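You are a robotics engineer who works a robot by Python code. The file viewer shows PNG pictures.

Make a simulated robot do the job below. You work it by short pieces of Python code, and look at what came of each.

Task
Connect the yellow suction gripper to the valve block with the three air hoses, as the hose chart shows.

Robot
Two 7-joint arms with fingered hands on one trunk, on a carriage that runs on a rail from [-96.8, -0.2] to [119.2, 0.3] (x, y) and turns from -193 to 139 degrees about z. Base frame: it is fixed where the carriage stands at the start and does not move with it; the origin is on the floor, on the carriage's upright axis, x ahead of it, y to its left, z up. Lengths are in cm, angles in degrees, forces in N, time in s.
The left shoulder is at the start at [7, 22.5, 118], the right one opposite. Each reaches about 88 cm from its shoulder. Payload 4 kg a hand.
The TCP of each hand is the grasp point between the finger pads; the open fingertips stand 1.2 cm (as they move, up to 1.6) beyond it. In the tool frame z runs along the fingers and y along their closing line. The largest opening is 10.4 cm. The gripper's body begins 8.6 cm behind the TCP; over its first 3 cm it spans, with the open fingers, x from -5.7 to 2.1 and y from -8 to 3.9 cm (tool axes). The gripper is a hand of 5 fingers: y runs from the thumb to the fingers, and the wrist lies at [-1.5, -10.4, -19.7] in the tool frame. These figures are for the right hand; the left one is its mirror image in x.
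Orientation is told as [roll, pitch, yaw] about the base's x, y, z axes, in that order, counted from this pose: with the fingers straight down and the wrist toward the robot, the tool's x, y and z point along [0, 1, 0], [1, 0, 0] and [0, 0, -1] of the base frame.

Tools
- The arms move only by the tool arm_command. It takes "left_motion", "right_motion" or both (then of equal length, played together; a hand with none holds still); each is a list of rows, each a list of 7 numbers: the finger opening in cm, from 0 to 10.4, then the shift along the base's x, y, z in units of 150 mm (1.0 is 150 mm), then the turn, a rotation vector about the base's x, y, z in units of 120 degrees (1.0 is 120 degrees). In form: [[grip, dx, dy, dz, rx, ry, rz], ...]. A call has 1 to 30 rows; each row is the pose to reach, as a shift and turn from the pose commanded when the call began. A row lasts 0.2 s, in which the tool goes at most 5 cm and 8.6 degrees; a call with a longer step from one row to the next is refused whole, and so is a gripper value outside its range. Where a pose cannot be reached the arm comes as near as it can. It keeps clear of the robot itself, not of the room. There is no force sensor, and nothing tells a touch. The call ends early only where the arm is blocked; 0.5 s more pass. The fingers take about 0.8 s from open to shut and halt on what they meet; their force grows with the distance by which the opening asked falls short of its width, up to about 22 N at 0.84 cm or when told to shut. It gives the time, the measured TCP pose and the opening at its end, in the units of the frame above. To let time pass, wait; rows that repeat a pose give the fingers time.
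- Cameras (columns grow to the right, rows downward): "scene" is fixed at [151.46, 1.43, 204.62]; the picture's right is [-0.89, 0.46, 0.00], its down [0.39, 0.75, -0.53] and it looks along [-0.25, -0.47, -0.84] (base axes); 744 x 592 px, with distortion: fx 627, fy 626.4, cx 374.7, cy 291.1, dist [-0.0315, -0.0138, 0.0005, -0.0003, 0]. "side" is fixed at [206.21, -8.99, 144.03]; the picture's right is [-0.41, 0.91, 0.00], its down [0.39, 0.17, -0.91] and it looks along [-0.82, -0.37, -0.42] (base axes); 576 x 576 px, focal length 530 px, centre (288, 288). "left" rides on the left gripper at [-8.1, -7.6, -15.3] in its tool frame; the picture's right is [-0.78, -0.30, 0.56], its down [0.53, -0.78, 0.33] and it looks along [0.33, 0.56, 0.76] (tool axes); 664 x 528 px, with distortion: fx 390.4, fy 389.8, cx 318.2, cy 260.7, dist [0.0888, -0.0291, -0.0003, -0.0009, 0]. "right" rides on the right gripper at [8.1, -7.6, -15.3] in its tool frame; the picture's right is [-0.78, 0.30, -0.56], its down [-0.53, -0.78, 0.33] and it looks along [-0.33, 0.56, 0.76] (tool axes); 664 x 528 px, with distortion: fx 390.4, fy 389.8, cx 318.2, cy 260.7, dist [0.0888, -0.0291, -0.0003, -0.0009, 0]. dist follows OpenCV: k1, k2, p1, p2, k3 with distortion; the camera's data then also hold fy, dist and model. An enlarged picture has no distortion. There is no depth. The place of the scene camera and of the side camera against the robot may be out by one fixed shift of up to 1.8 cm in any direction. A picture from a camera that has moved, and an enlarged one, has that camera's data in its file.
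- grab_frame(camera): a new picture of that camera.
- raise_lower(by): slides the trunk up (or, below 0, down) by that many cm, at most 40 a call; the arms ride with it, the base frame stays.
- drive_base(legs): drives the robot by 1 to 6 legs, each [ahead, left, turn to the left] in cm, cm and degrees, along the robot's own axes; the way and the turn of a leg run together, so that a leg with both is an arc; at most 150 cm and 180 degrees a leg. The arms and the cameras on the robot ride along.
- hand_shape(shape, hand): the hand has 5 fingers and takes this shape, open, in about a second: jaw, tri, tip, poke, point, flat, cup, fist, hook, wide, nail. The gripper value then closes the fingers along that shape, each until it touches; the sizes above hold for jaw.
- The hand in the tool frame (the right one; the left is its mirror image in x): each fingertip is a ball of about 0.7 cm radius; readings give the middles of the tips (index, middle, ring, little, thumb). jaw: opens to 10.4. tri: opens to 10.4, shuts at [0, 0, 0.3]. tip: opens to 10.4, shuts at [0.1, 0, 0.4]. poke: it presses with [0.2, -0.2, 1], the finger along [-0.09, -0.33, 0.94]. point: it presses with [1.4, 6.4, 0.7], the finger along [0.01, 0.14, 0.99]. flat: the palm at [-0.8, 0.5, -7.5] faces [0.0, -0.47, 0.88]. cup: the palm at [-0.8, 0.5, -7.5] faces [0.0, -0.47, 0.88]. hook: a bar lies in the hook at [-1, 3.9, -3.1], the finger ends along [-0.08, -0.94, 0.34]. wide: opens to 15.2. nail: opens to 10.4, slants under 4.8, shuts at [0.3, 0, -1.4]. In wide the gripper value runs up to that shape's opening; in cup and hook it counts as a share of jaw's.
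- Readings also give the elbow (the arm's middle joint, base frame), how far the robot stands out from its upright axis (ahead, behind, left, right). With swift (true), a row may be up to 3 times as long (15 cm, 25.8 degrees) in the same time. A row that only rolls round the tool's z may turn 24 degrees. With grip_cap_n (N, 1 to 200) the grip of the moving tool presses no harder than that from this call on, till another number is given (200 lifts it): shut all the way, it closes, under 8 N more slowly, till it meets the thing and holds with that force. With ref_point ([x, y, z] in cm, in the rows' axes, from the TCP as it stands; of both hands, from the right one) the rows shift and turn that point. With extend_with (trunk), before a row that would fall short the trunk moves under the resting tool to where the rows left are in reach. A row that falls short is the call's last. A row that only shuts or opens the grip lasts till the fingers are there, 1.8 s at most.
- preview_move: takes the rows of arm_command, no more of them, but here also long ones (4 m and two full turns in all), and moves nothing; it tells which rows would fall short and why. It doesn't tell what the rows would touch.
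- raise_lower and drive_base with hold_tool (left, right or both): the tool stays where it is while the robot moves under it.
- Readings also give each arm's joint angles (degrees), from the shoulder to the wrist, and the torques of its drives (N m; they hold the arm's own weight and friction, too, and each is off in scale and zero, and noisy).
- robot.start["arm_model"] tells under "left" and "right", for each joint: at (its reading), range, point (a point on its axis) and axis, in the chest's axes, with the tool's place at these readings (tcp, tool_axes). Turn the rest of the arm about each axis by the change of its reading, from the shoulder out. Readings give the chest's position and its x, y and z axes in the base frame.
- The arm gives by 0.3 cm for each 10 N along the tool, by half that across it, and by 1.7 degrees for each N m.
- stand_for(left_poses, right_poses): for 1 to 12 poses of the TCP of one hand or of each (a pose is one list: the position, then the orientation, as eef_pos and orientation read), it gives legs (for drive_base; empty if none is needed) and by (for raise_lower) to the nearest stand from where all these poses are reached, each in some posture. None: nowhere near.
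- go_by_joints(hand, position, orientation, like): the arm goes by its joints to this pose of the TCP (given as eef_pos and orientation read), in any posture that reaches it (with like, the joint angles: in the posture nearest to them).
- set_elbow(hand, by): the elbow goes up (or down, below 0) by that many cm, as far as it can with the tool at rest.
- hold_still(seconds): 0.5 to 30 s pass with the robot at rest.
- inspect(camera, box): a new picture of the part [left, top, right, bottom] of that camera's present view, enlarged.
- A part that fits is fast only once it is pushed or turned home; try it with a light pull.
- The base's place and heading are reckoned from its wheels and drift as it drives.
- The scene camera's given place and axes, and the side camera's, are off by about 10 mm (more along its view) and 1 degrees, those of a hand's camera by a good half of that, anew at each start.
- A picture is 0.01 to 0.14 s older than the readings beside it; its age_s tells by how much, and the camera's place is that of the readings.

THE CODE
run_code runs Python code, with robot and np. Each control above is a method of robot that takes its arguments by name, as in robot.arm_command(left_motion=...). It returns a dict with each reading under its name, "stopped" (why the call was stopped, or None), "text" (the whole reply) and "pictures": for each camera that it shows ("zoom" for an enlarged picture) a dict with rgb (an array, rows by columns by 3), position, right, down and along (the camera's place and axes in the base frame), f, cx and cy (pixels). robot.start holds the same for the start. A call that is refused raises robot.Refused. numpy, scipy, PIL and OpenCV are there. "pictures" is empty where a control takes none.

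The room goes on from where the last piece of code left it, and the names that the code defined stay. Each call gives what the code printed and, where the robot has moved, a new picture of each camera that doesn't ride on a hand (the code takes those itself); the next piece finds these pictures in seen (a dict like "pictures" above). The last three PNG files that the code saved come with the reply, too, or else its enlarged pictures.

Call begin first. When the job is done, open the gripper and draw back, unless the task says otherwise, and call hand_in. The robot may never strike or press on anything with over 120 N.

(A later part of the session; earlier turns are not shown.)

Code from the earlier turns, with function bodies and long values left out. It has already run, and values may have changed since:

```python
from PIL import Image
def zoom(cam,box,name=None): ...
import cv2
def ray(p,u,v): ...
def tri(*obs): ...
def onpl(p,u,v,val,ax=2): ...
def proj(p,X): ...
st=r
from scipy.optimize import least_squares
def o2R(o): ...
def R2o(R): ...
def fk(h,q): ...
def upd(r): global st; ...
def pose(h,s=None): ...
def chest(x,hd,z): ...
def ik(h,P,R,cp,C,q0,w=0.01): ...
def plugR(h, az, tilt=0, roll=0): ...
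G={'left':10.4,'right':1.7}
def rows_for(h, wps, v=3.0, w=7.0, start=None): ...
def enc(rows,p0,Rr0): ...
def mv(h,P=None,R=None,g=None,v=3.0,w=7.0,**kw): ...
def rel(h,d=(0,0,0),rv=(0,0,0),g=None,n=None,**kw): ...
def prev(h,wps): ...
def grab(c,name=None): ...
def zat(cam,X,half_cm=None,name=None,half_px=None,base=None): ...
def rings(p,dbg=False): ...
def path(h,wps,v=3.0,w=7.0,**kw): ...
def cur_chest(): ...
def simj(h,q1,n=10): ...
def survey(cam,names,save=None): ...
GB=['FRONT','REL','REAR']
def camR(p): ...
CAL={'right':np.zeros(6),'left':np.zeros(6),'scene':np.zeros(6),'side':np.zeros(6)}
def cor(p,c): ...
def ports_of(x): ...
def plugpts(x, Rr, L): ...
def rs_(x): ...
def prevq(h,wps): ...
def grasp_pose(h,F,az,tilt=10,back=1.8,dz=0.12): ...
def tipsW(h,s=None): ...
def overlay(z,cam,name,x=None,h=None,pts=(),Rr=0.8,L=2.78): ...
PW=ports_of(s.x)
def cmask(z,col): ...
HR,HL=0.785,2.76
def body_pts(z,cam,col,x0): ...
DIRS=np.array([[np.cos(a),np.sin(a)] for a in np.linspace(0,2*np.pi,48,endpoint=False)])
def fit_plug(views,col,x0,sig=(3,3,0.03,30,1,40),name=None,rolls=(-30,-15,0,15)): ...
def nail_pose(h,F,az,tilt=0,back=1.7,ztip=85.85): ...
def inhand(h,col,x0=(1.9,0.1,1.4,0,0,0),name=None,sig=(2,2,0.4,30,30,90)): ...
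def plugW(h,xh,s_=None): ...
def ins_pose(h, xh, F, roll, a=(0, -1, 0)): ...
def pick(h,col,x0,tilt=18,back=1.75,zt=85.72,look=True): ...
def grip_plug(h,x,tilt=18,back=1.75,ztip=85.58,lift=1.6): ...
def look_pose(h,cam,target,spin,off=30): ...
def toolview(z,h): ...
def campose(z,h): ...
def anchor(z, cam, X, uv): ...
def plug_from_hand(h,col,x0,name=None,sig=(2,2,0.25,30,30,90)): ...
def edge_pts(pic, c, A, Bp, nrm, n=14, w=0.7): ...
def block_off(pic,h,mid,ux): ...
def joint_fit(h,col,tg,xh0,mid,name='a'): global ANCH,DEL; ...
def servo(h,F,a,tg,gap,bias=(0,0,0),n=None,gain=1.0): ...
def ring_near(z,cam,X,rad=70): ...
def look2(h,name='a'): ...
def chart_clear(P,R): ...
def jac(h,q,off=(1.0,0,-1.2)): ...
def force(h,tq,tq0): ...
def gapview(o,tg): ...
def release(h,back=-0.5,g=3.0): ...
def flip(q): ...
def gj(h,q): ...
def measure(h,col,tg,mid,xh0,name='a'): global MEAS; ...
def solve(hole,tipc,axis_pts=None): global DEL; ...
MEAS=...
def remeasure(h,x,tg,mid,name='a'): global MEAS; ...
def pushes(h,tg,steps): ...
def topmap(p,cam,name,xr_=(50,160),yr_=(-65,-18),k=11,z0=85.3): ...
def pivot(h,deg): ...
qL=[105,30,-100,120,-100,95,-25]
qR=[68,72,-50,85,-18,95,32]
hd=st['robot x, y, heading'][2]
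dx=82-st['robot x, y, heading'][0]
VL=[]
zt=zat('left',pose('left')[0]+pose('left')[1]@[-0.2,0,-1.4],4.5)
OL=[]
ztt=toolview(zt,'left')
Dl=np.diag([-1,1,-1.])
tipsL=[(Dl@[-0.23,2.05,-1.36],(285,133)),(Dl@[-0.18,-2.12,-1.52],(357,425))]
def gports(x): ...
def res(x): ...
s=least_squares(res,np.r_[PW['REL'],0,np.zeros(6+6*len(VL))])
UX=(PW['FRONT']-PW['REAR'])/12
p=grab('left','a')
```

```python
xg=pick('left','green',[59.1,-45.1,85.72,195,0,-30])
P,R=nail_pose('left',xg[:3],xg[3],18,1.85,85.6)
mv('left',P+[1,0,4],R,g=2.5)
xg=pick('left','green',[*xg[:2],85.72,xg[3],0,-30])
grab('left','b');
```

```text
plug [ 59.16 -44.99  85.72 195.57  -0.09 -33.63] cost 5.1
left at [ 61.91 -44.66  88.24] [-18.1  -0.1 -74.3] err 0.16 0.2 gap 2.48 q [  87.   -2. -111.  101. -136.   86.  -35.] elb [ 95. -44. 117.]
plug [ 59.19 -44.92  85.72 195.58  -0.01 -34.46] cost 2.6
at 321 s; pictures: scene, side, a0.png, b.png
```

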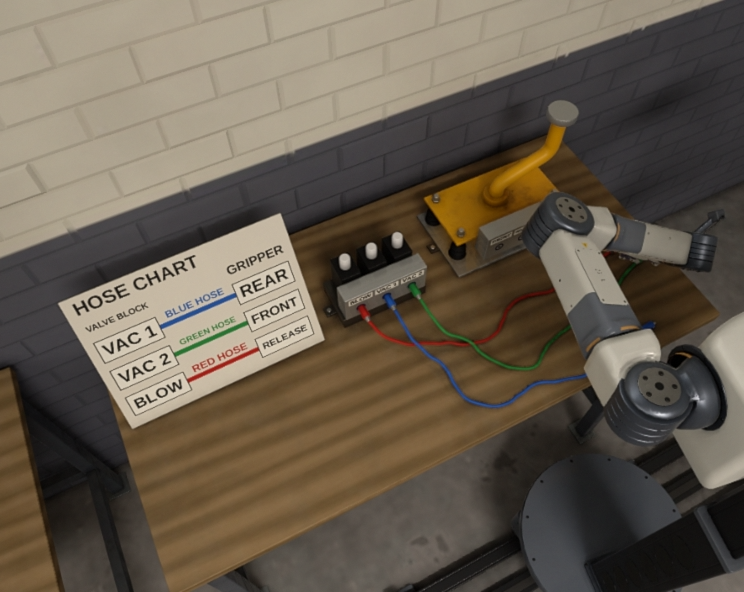

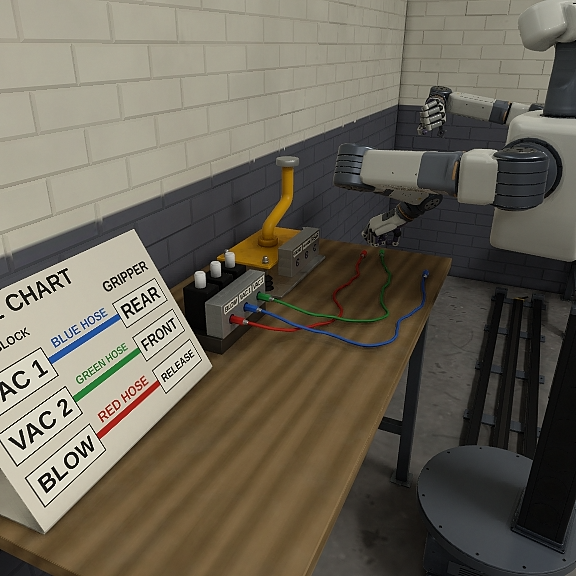

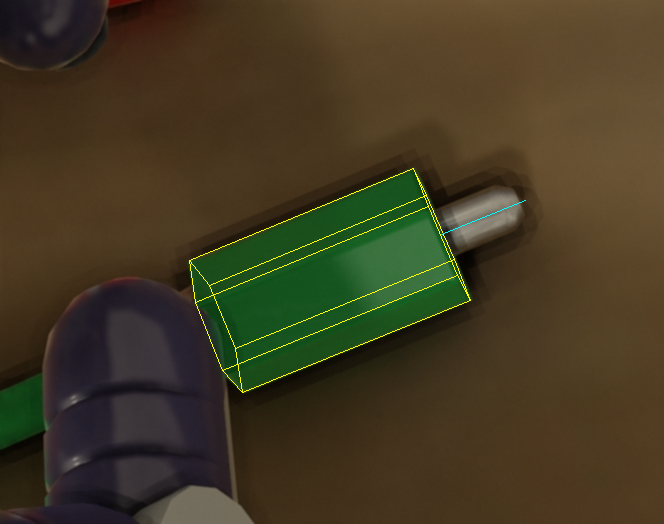

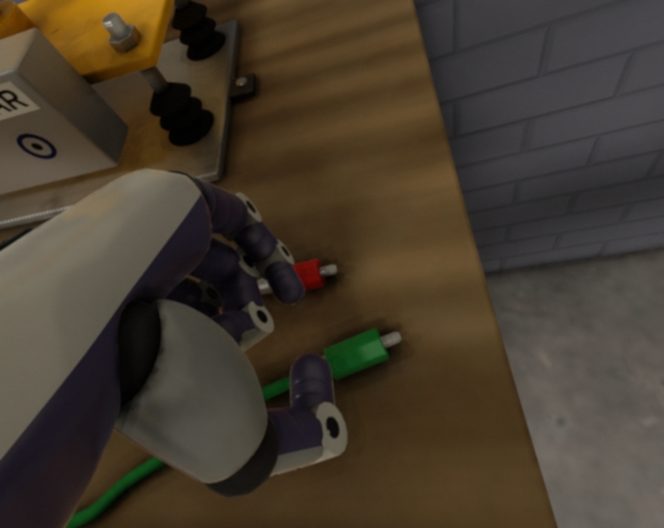

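```python
def grip_plug(h,x,tilt=18,back=1.85,ztip=85.58,lift=1.6,g=2.5):
    P,R=nail_pose(h,x[:3],x[3],tilt,back,ztip)
    if not mv(h,P+[0,0,2.2],R,g=g,v=2,w=6): return
    mv(h,P+[0,0,0.7],R,v=0.8);t0=np.array(st[h+'_joint torques'])
    rel(h,[0,0,-0.7],n=4);print(force(h,st[h+'_joint torques'],t0)[0],tipsW(h)[[0,4]].ravel())
    rel(h,g=0,n=1,grip_cap_n=5)
    rel(h,[0,0,lift],n=2)
    rel(h,g=0,n=2,grip_cap_n=11)
grip_plug('left',xg)
xh=inhand('left','green',x0=(2.0,-0.3,0.9,0,-15,0),name='a')
grab('left','b');
```

```text
left at [ 60.68 -44.56  86.43] [-18.1  -0.1 -74.3] err 0.16 0.2 gap 2.48 q [  81.   -3. -110.   98. -140.   87.  -37.] elb [ 93. -43. 114.]
left at [ 60.89 -44.47  84.83] [-17.7   0.4 -74.3] err 0.09 0.5 gap 2.48 q [  78.   -2. -108.   97. -143.   88.  -39.] elb [ 94. -43. 112.]
left at [ 60.89 -44.28  84.25] [-17.8   0.3 -74.2] gap 2.49
[-0.18  0.04 -3.76] [ 61.55 -46.02  85.66  60.58 -42.25  85.77]
left at [ 60.91 -44.29  84.23] [-17.8   0.2 -74.2] gap 1.51
left at [ 60.85 -44.32  85.63] [-17.8   0.3 -74.2] gap 1.12
left at [ 60.87 -44.33  85.61] [-17.7   0.3 -74.2] gap 1.03
plug [  2.15  -0.21   0.8   -1.86 -13.68 -18.76] cost 9.7
   tips [-0.22  1.11 -1.43 -0.37 -1.45 -1.47]
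at 326 s; pictures: scene, side, a0.png, b.png
```

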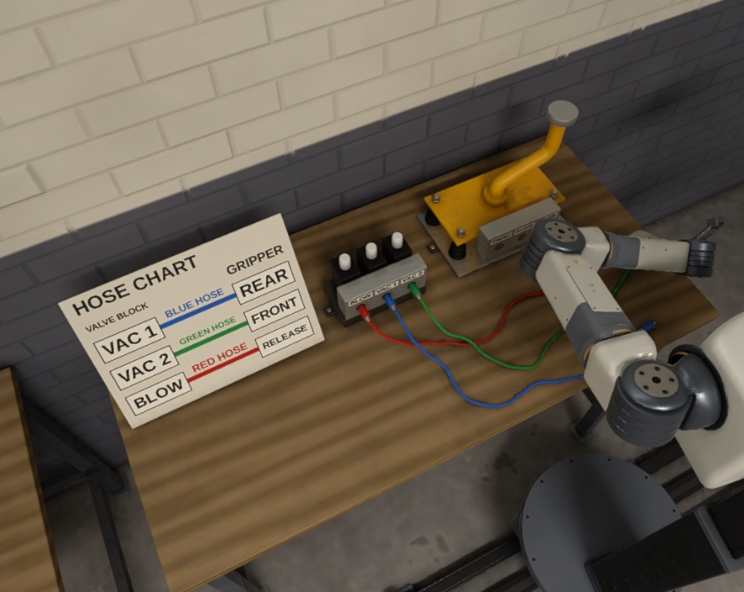

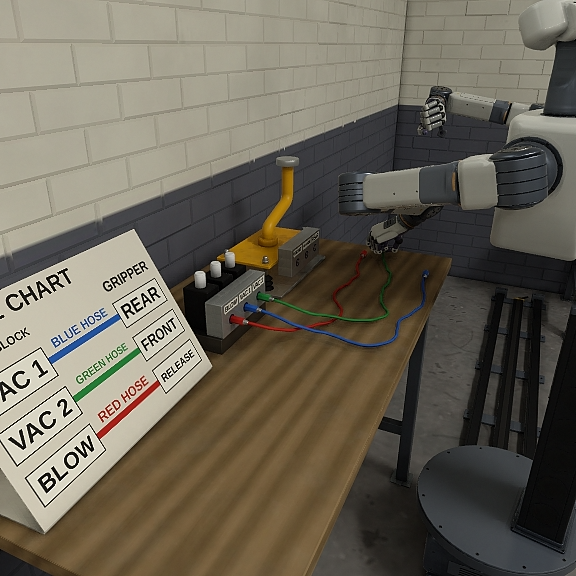

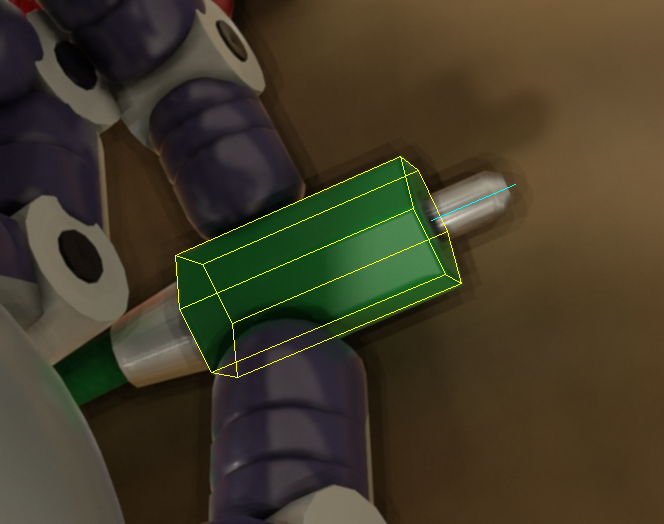

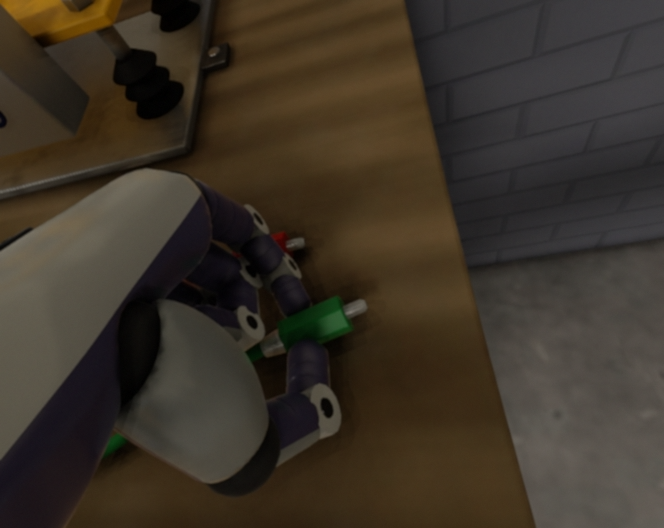

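```python
tg=PW['FRONT']
path('left',[([63,-47,90],plugR('left',200,15,0),None),([78,-51,94],plugR('left',235,13,5),None)],v=2,w=6,grip_cap_n=12)
zoom('side',[250,230,450,370],'a');
```

```text
left at [ 77.94 -50.96  94.02] [-12.9   4.8 -35.5] err 0.07 0.6 gap 0.94 q [  94.   16. -106.  107. -114.  100.  -19.] elb [105. -45. 122.]
at 329 s; pictures: scene, side, a.png
```

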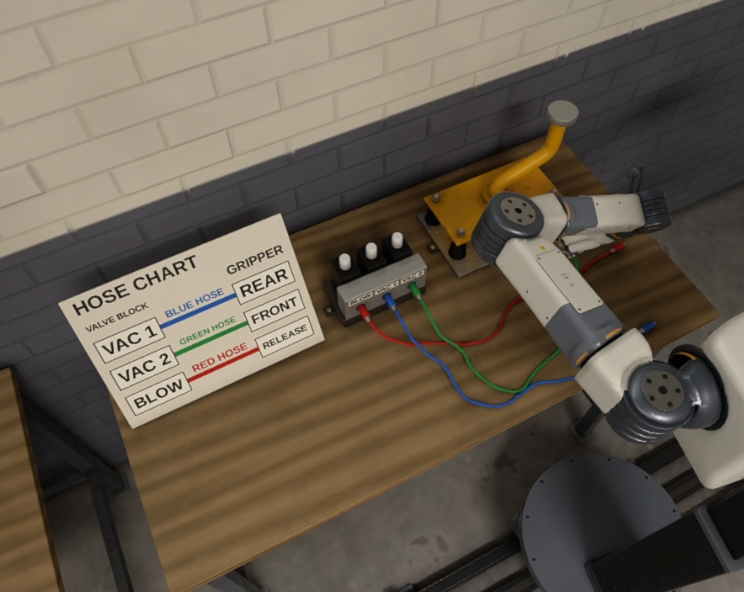

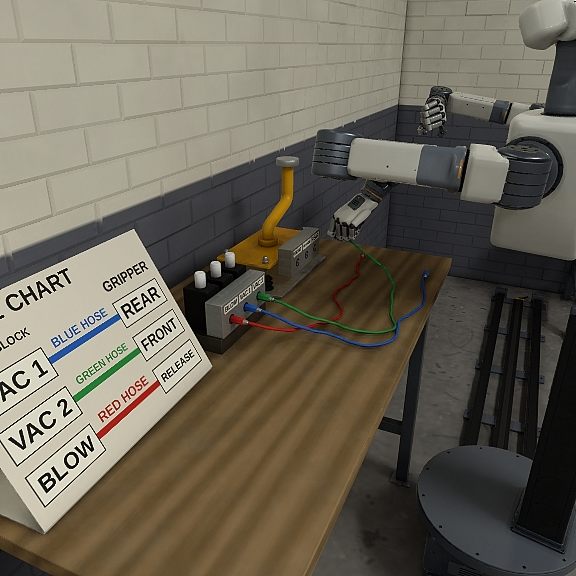

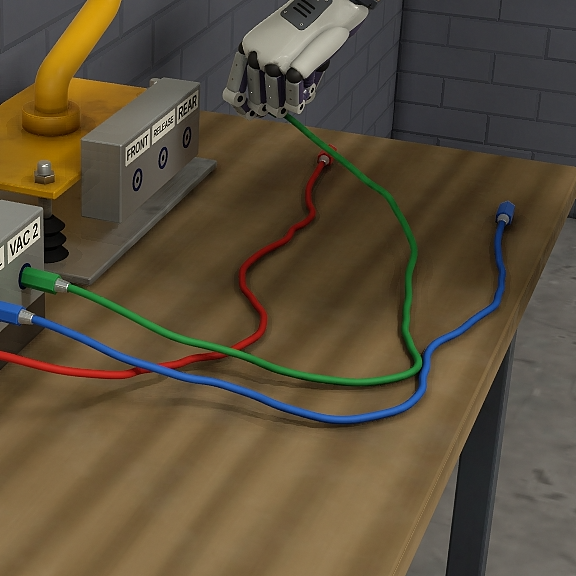

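```python
path('left',[([87,-53.3,98],plugR('left',258,10,10),None)],v=2,w=6)
zoom('side',[250,230,450,370],'a')
xh=inhand('left','green',x0=xh,name='t')
P,R=ins_pose('left',xh,tg+[0,3.3,0],15)
path('left',[(P+[0,0,5],R,None),(P+[0,0,2.5],R,None)],v=2,w=6)
zoom('side',[250,230,450,370],'b');
```

```text
left at [ 87.04 -53.35  98.16] [-10.1   9.8 -11.8] err 0.17 0.3 gap 0.95 q [ 102.   29. -107.  107.  -99.  101.  -11.] elb [112. -43. 126.]
plug [  2.11  -0.08   0.84  -1.87  -6.75 -20.46] cost 15.0
   tips [-0.28  1.12 -1.28 -0.37 -1.45 -1.47]
left at [ 90.9  -53.63  92.75] [-6.6 15.3  2. ] err 0.18 0.4 gap 0.95 q [  95.   35. -108.  105.  -98.   95.   -6.] elb [116. -42. 123.]
at 333 s; pictures: scene, side, a.png, t0.png, b.png
```

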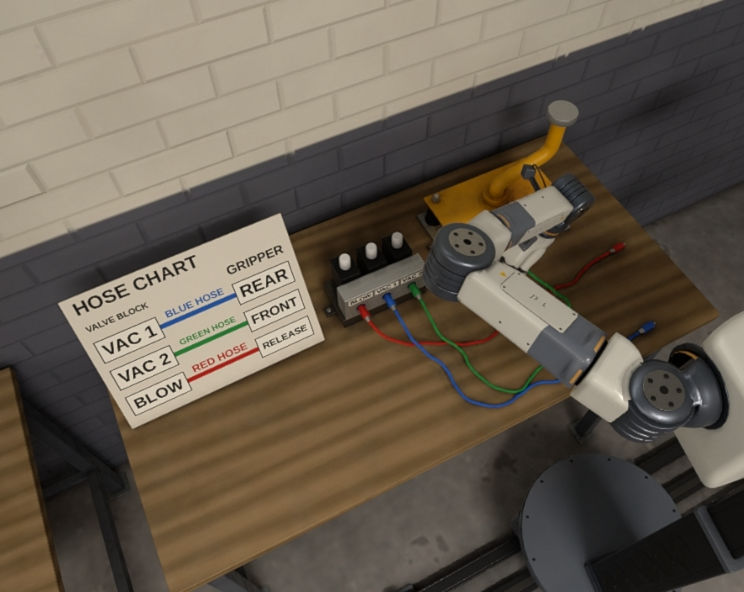

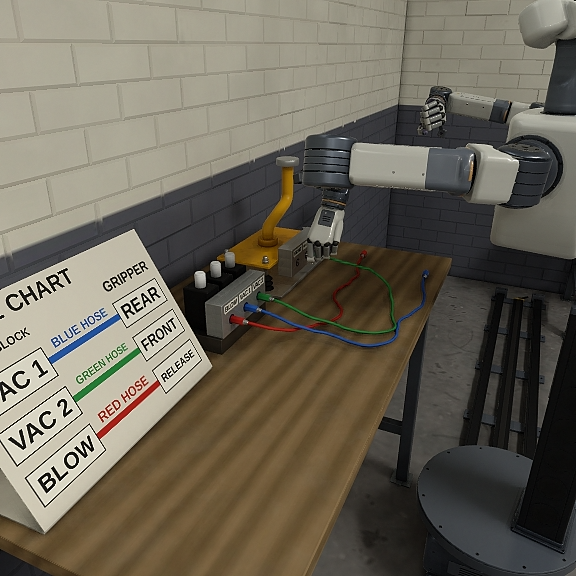

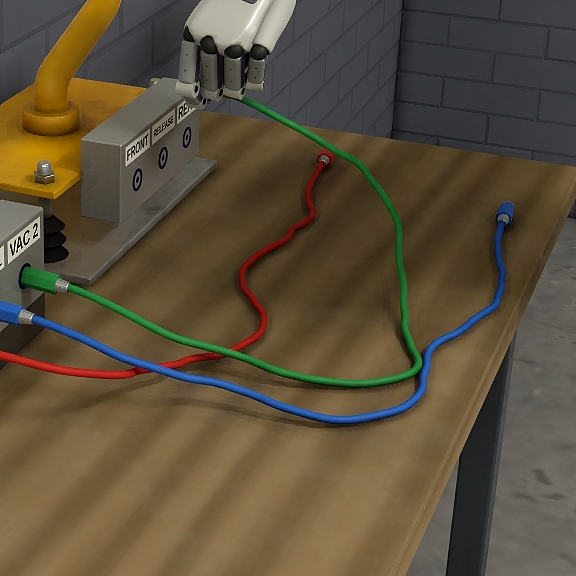

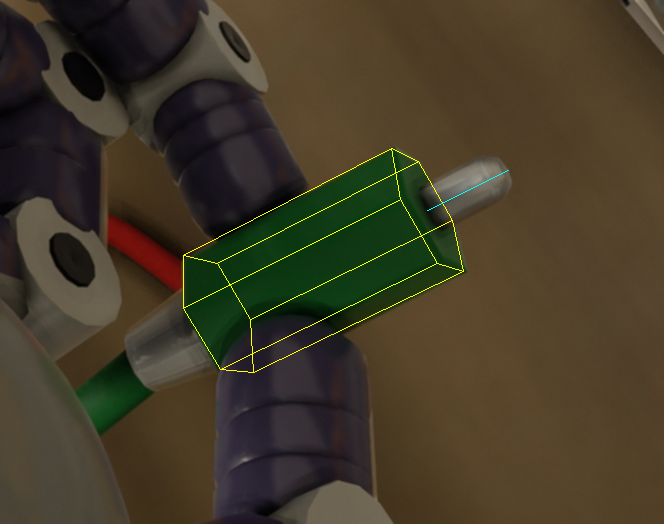

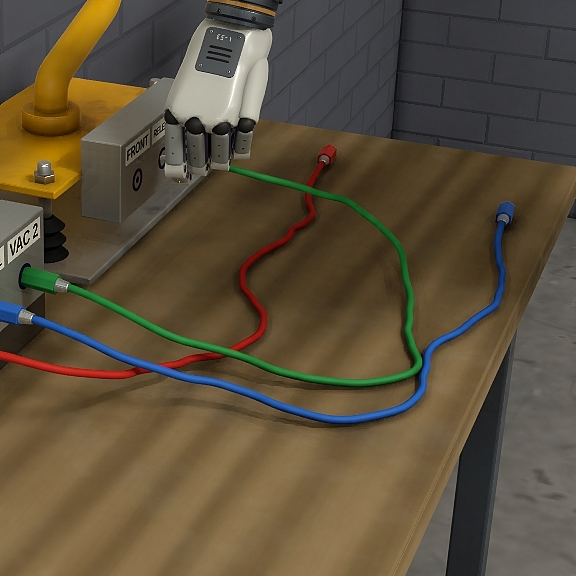

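```python
mv('left',P,R,v=1.5)
Pr,Rr=look_pose('right',tg+[-35,7,8],tg+[0,1.5,0],-135);print(Pr,R2o(Rr),R2o(pose('right')[1]))
wp=[(Pr+[-14,5,8],Rr,None),(Pr,Rr,None)];t=prevq('right',wp);print(t)
if 'every' in t and path('right',wp,v=4.5,w=8):
    DX0=0;xh=measure('left','green',tg,PW['REL'],xh)
    grab('left','b')
```

```text
left at [ 90.9  -53.54  90.49] [-5.9 15.   2.2] err 0.1 0.4 gap 0.95 q [  93.   34. -109.  103. -100.   94.   -5.] elb [115. -42. 122.]
[ 73.49 -56.21 105.52] [-75.6  -16.86  55.93] [-73.1  -4.9  52.1]
every row is in reach
right at [ 73.57 -56.13 105.4 ] [-75.2 -16.8  55.8] err 0.16 0.4 gap 0.01 q [ 78.  35. -91.  76.  -4.  64.  11.] elb [ 36. -28. 115.]
front edge off -0.17 0.07 11 ends {1: (0.29, 0.01)}
plug [  2.05   0.13   0.88  -1.     4.08 -26.41] cost 40.1
F-port [-0.06  3.39  0.08] axis [ 3.69 10.02]
at 337 s; pictures: scene, side, a.png, a2.png, b.png
```

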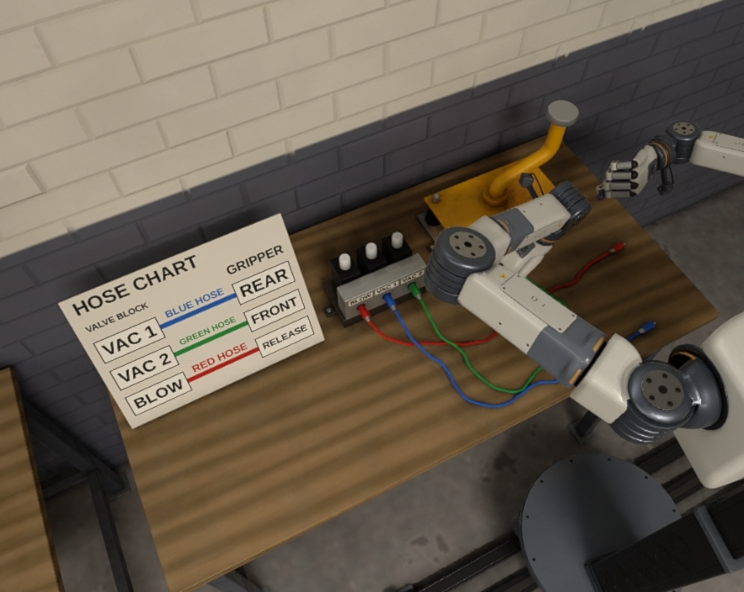

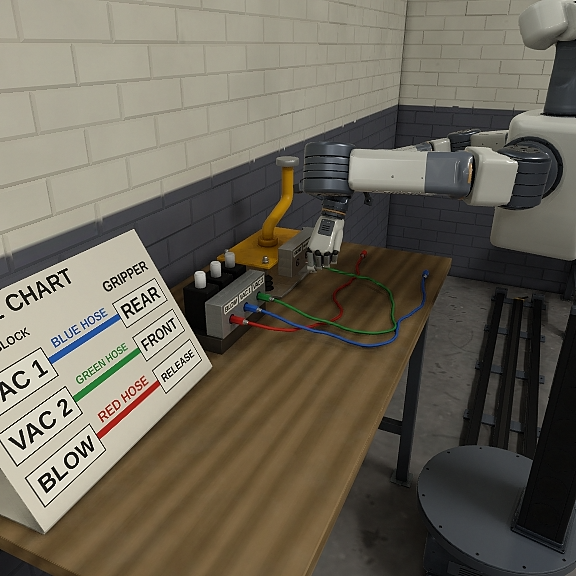

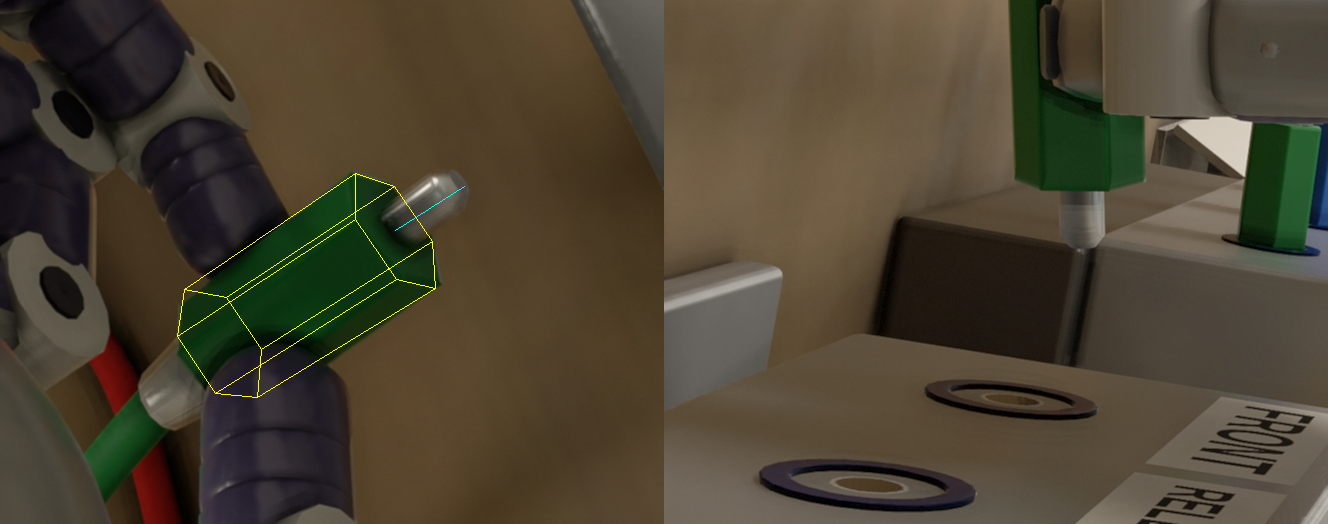

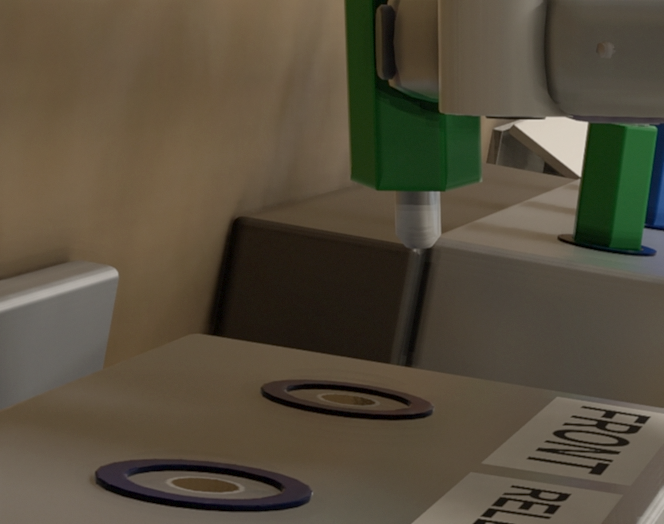

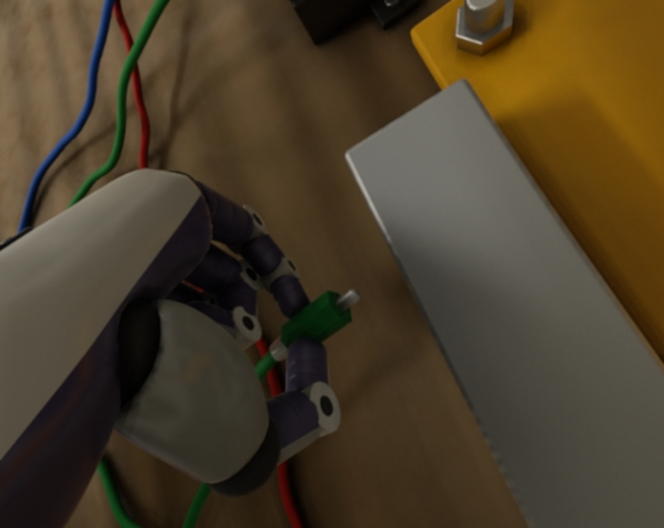

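```python
def fit_inhand(zt,h,col,x0,name='t'):
    x0=np.array(x0,float);c,hl,sc=body_pts(zt,h,col,x0);best=None
    def f(x):
        d,M=plugpts(x,HR,HL);U=np.array([proj(c,v) for v in d.values()]);pc=x[:3]-M[:,0]*(x[0]-0.28)/M[0,0]
        return np.r_[((U@DIRS.T).max(0)-(hl@DIRS.T).max(0)-0.5)/sc/0.03,(pc[2]-1.25)/0.06,(x-x0)/[1,1,1,20,20,60]]
    for ro in (-20,0,20):
        xi=x0.copy();xi[5]+=ro;s=least_squares(f,xi,loss='soft_l1',x_scale=[.1,.1,.1,2,2,5],max_nfev=30)
        if best is None or s.cost<best.cost: best=s
    overlay(zt,h,name+'0',best.x,Rr=HR,L=HL);print('inhand',best.x,'cost',round(best.cost,1));return best.x
def measure(h,col,tg,mid,xh0,name='a'):
    global MEAS
    o='left' if h=='right' else 'right';s=1 if h=='right' else -1
    p,R=pose(h);pr=grab(h);zr=zat(h,p+R@[1.3*s,0,-1.2],4,base=pr);zl=zat(o,tg+[0,2,0],4)
    ey,ex=block_off(pr,h,mid,UX);exs=[v[0]-0.05*k for k,v in ex.items() if v[1]<0.06]
    d0=np.array([-np.mean(exs) if exs else DX0,-ey if np.isfinite(ey) else 0,0])
    x=fit_inhand(toolview(zr,h),h,col,xh0)
    p,R=campose(pr,h);B=R@np.diag([s,-s,-1.]);M=plugpts(x,HR,HL)[1]
    MEAS=dict(h=h,o=o,tg=tg,zl=zl,F=p+d0+B@x[:3],a=B@M[:,0],cam=cor(pr,h)['position']+d0,d0=d0,x=x)
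    Image.fromarray(zl['rgb']).point(lambda v:255*(v/255)**0.75).save(name+'.png')
    print('F-port',MEAS['F']-tg,'axis',np.degrees(MEAS['a'][[0,2]]));return x
xh=measure('left','green',tg,PW['REL'],[2.1,0,1.3,-1,4,-25])
F,a=solve((347,399),(418,227),((351,180),(345,0)))
# width of this block, from the survey views
for z in VL:
    uv=ring_near(z,'left',PW['REL']);c=anchor(z,'left',PW['REL'],uv);top=PW['REL']+[0,0,4.35];uy=np.array([-UX[1],UX[0],0])
z=VL[2];c=anchor(z,'left',PW['REL'],rings(z)[1][0])
for uv in [(26,133),(657,113),(646,314),(50,144),(622,131)]: print(onpl(c,*uv,PW['REL'][1]-0.04,1)-PW['REL'])
```

```text
front edge off -0.23 0.07 10 ends {1: (0.32, 0.0)}
inhand [  2.22  -0.2    1.49  -5.8   11.98 -25.02] cost 42.4
F-port [-0.2   3.31  0.71] axis [ 1.12 18.58]
axis two-view [ 3.4  10.16]
shift from single view [ 0.03 -0.12 -0.4 ] miss 0.07 tip-port [-0.15  2.3   0.59]
ring 352 237 q 0.9 pred [350.73 234.32]
ring 366 243 q 0.89 pred [363.92 244.89]
ring 338 243 q 0.77 pred [339.08 243.1 ]
ring 327 241 q 0.66 pred [326.6  240.46]
[ 9.3  -0.04  4.44]
[-9.56 -0.04  4.39]
[-9.44 -0.04 -2.9 ]
[ 8.65 -0.04  4.01]
[-8.7  -0.04  3.88]
at 337 s; pictures: t0.png, a.png
```

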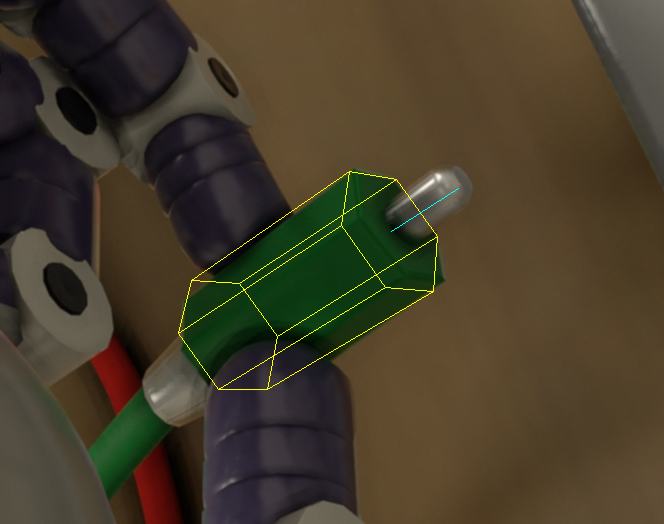

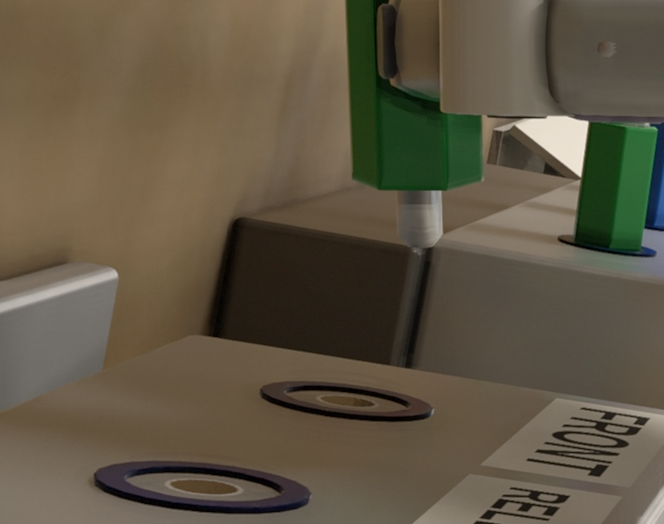

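```python
def cmask(z,col):
    im=cv2.GaussianBlur(z['rgb'].astype(np.float32),(0,0),1.0);r,g,b=im[...,0],im[...,1],im[...,2];s=im.sum(2)+10
    if col=='red': m=(r-np.maximum(g,b))/s>0.28
    elif col=='green': m=(g-np.maximum(r,b))/s>0.055
    else: m=((b-r)/s>0.15)&((g-r)/s>0.02)
    return cv2.morphologyEx(m.astype(np.uint8),cv2.MORPH_OPEN,np.ones((3,3)))
xh=measure('left','green',tg,PW['REL'],[2.1,0,1.3,-1,4,-25])
```

```text
front edge off -0.22 0.07 11 ends {1: (0.32, 0.0)}
inhand [  2.26  -0.23   1.56  -5.48  11.74 -25.01] cost 38.7
F-port [-0.22  3.26  0.79] axis [ 1.36 18.29]
at 337 s; pictures: t0.png, a.png
```

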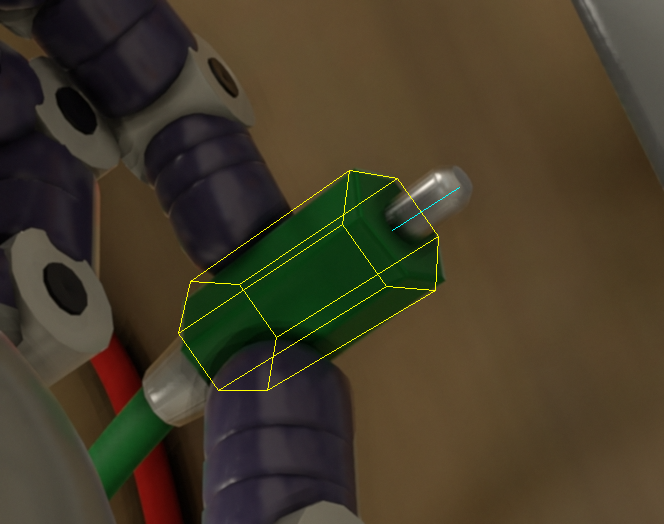

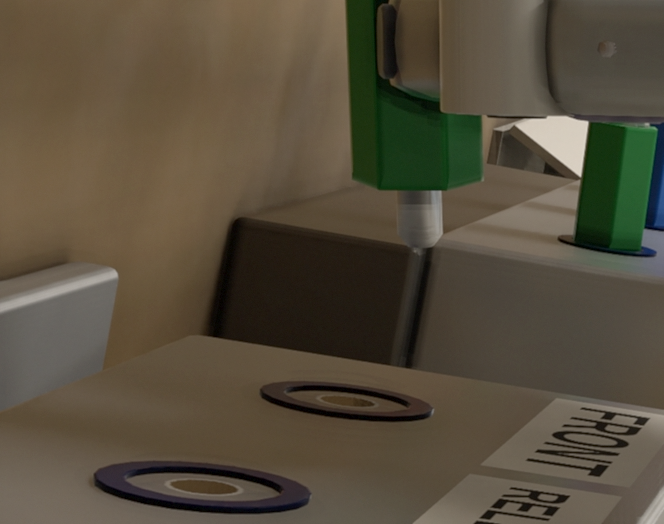

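```python
def snap(h,tg,mid):
    global SN
    o='left' if h=='right' else 'right';s=1 if h=='right' else -1
    p,R=pose(h);pr=grab(h);zr=zat(h,p+R@[1.3*s,0,-1.2],4,base=pr);zl=zat(o,tg+[0,2,0],4)
    ey,ex=block_off(pr,h,mid,UX);exs=[v[0]-0.05*k for k,v in ex.items() if v[1]<0.06]
    d0=np.array([-np.mean(exs) if exs else DX0,-ey if np.isfinite(ey) else 0,0])
    c=cor(zr,h);c['position']=c['position']+d0;SN=dict(c=c,zl=zl,o=o,tg=tg,d0=d0)
    for z,n in [(zr,'a'),(zl,'b')]: Image.fromarray(z['rgb']).point(lambda v:255*(v/255)**0.75).save(n+'.png')
def solve2(hole,tip_o,ax_o,ax_h):
    # ax_h: two pixels on the plug's axis in the holding camera; ax_o: two pixels on a line along the plug in the watching camera
    global DEL
    c=SN['c'];cl=anchor(SN['zl'],SN['o'],SN['tg'],hole);DEL=SN['d0']
    n1=np.cross(ray(c,*ax_h[0])[1],ray(c,*ax_h[1])[1]);n2=np.cross(ray(cl,*ax_o[0])[1],ray(cl,*ax_o[1])[1])
    a=np.cross(n1,n2);a/=-np.linalg.norm(a)*np.sign(a[1]);o,d=ray(cl,*tip_o);X=o+d*((c['position']-o)@n1)/(d@n1)
    print('tip centre in holding view',proj(c,X),'tip-port',X+a*0.28-SN['tg'],'axis',np.degrees(a[[0,2]]));return X-a*0.65,a
snap('left',tg,PW['REL'])
F,a=solve2((346,401),(420,226),((353,179),(346,0)),((447,191),(162,408)))
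```

```text
front edge off -0.22 0.07 11 ends {1: (0.32, 0.0)}
tip centre in holding view [451.97 187.22] tip-port [0.02 2.26 0.55] axis [7.99 9.28]
at 337 s; pictures: a.png, b.png
```

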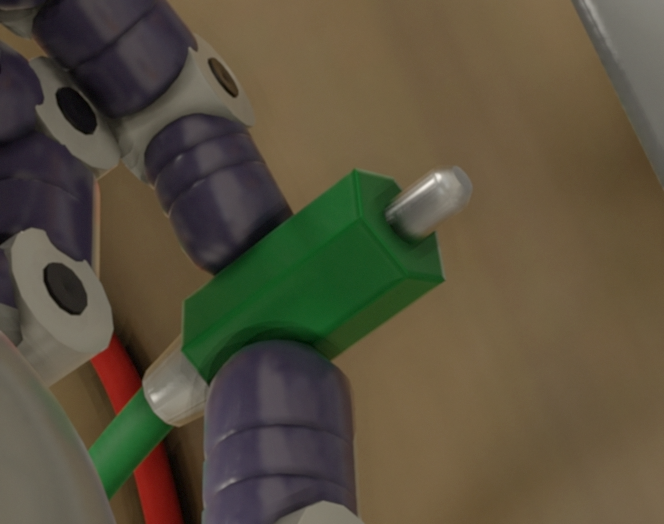

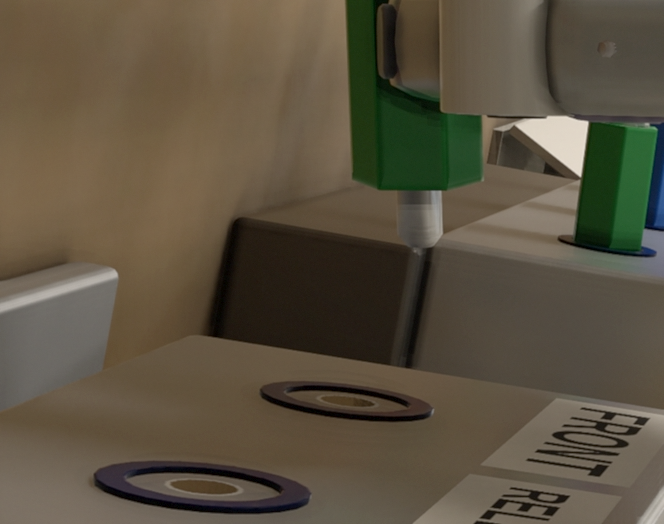

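```python
def servo2(h,F,a,tg,gap,gp=1.0,gy=1.0,bias=(0,0,0),n=None):
    tip=F+a*0.93;rv=np.degrees(np.cross(a,[0,-1,0]))*[gp,0,gy];d=tg+[0,gap,0]+np.array(bias)-tip;p,R=pose(h)
    print('move',d,'rot',rv);return rel(h,d,rv,n=n or max(3,int(np.linalg.norm(d)/0.5)),ref_point=list(map(float,tip-DEL-p)))
servo2('left',F,a,tg,0.85,gp=0.3)
snap('left',tg,PW['REL'])
```

```text
move [-0.02 -1.41 -0.55] rot [ 2.78  0.   -7.99]
left at [ 91.43 -54.72  90.04] [-2.9 15.2 -5. ] gap 0.94
front edge off -0.0 0.05 9 ends {1: (0.08, 0.0)}
at 338 s; pictures: scene, side, a.png, b.png
```

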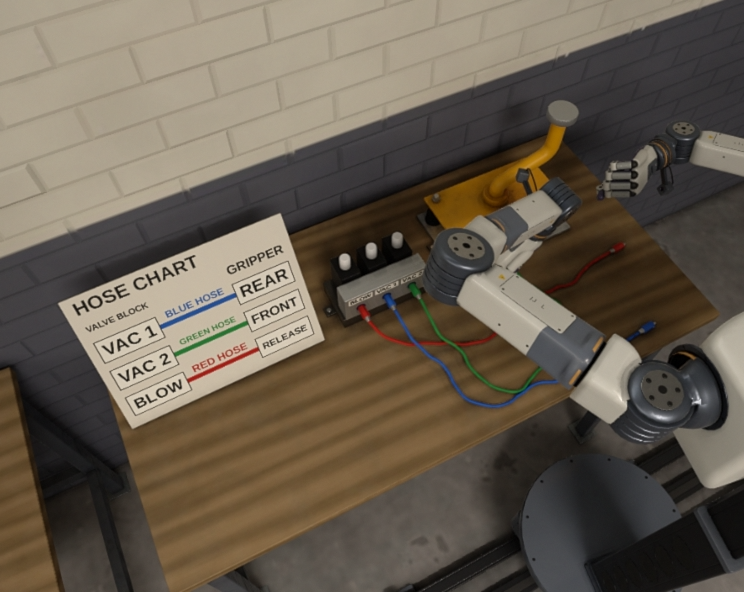

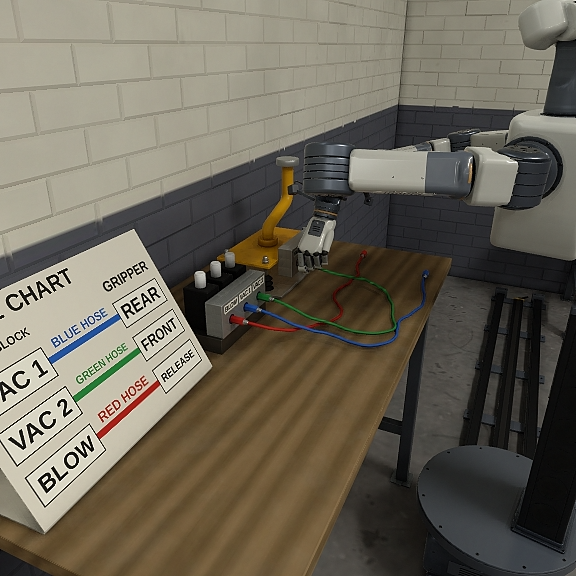

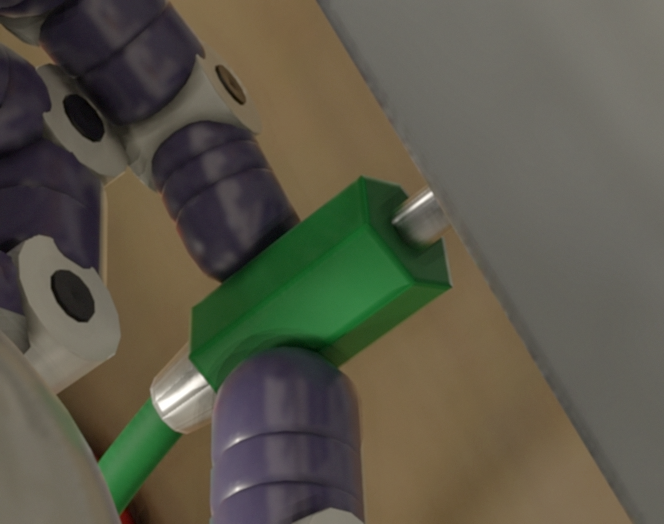

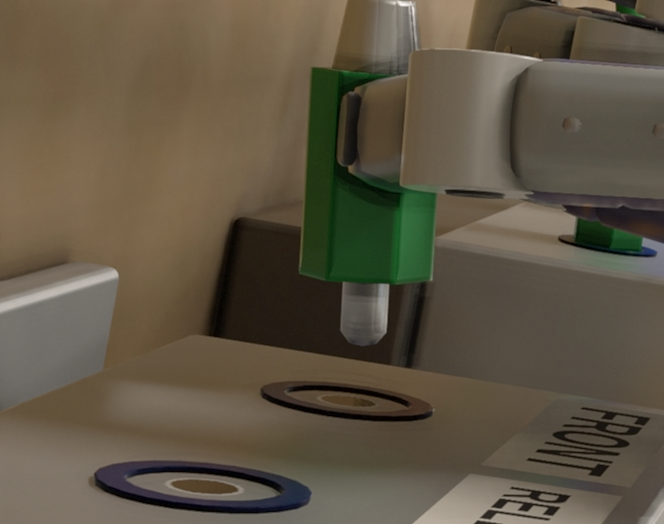

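```python
F,a=solve2((346,401),(364,323),((300,273),(312,68)),((420,220),(172,410)))
e=F+a*0.93-tg
rel('left',[-e[0],-(e[1]-0.25),-e[2]],n=2)
tq0=np.array(st['left_joint torques'])
def pushes(h,tg,steps):
    o='left' if h=='right' else 'right';ims=[]
    for d,cap in steps:
        rel(h,d,n=1 if (d[1]<0 and abs(d[2])<0.15) else 2,grip_cap_n=cap)
        print('  F',force(h,st[h+'_joint torques'],tq0)[0],np.array(st[h+'_fingertips'])[[0,4]].ravel())
        ims.append(zat(o,tg+[0,1.5,0],3.2)['rgb'][:,100:560])
    Image.fromarray(np.hstack(ims)).point(lambda v:255*(v/255)**0.75).save('b.png')
pushes('left',tg,[([0,-0.35,0.02],12),([0,-0.35,0.05],12)])
```

```text
tip centre in holding view [449.25 197.59] tip-port [0.15 0.79 0.04] axis [0.24 6.19]
left at [ 91.17 -55.29  90.  ] [-3.  15.3 -5.1] gap 0.94
left at [ 91.17 -55.61  89.95] [-3.  15.2 -4.9] gap 0.94
  F [ 0.06 -0.79  0.28] [-0.28  1.12 -1.28 -0.37 -1.45 -1.47]
left at [ 91.24 -55.86  90.06] [-3.  15.1 -4.9] gap 0.94
  F [-0.11 -3.35  1.22] [-0.29  1.09 -1.37 -0.22 -1.47 -1.48]
at 340 s; pictures: scene, side, b.png
```

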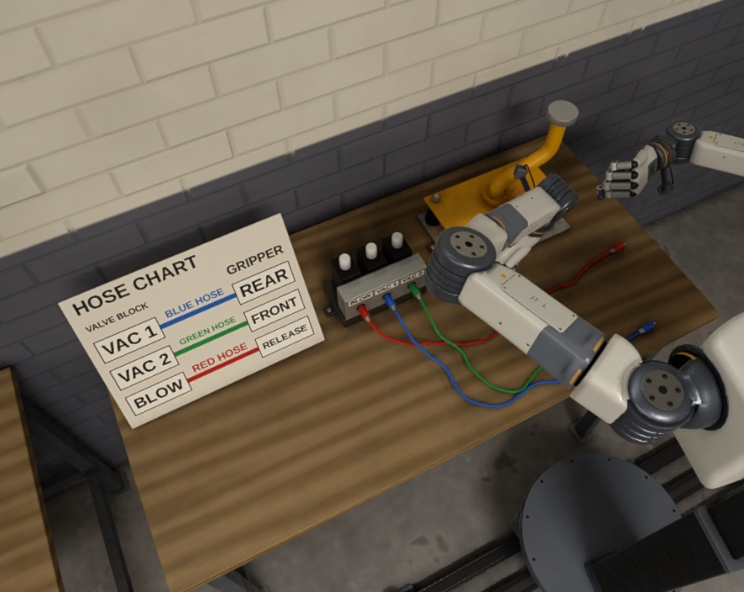

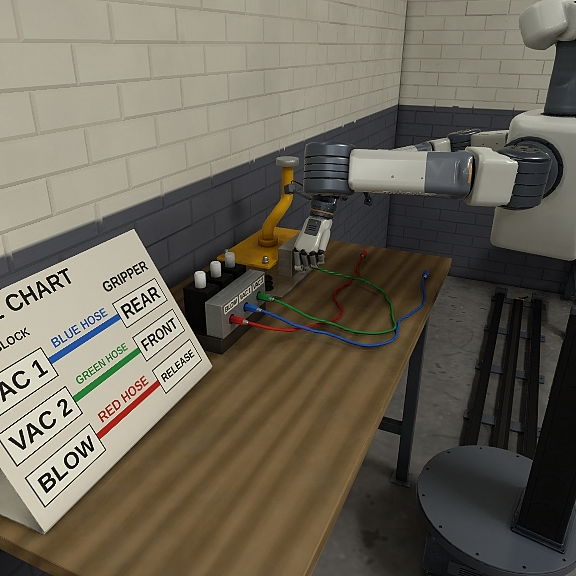

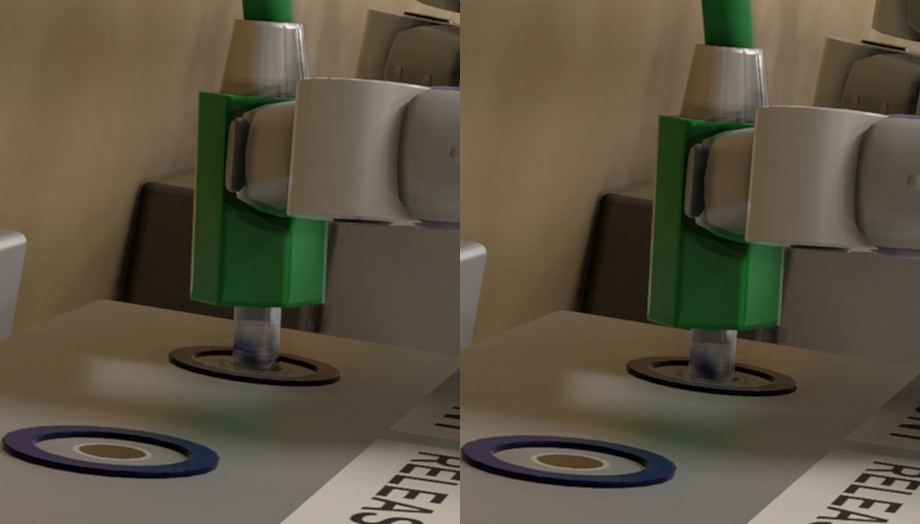

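```python
pushes('left',tg,[([0,-0.15,0.28],12),([0,-0.35,0.03],14)])
Image.open('b.png').save('a.png')
pivot('left',10)
print(force('left',st['left_joint torques'],tq0)[0])
zr,zl=look2('left','c')
```

```text
left at [ 91.24 -55.85  90.34] [-2.9 15.1 -4.9] gap 0.86
  F [-1.41 -4.48  1.96] [-0.32  1.04 -1.39 -0.22 -1.47 -1.48]
left at [ 91.1  -56.05  90.49] [-2.9 15.2 -4.8] gap 0.82
  F [-1.72 -7.25  1.4 ] [-0.37  1.14 -1.38 -0.22 -1.47 -1.48]
left at [ 91.1  -56.3   90.36] [-12.9  15.1  -5.1] gap 0.75
[ 0.44 -1.68  2.06]
cam tcp [ 90.94 -56.56  90.36] tq [19.3, 1.9, 7.27, -2.12, -0.72, 0.49, 0.21] tips [-0.31  1.07 -1.31 -0.31 -1.41 -1.47]
at 343 s; pictures: scene, side, b.png, a.png, c.png
```

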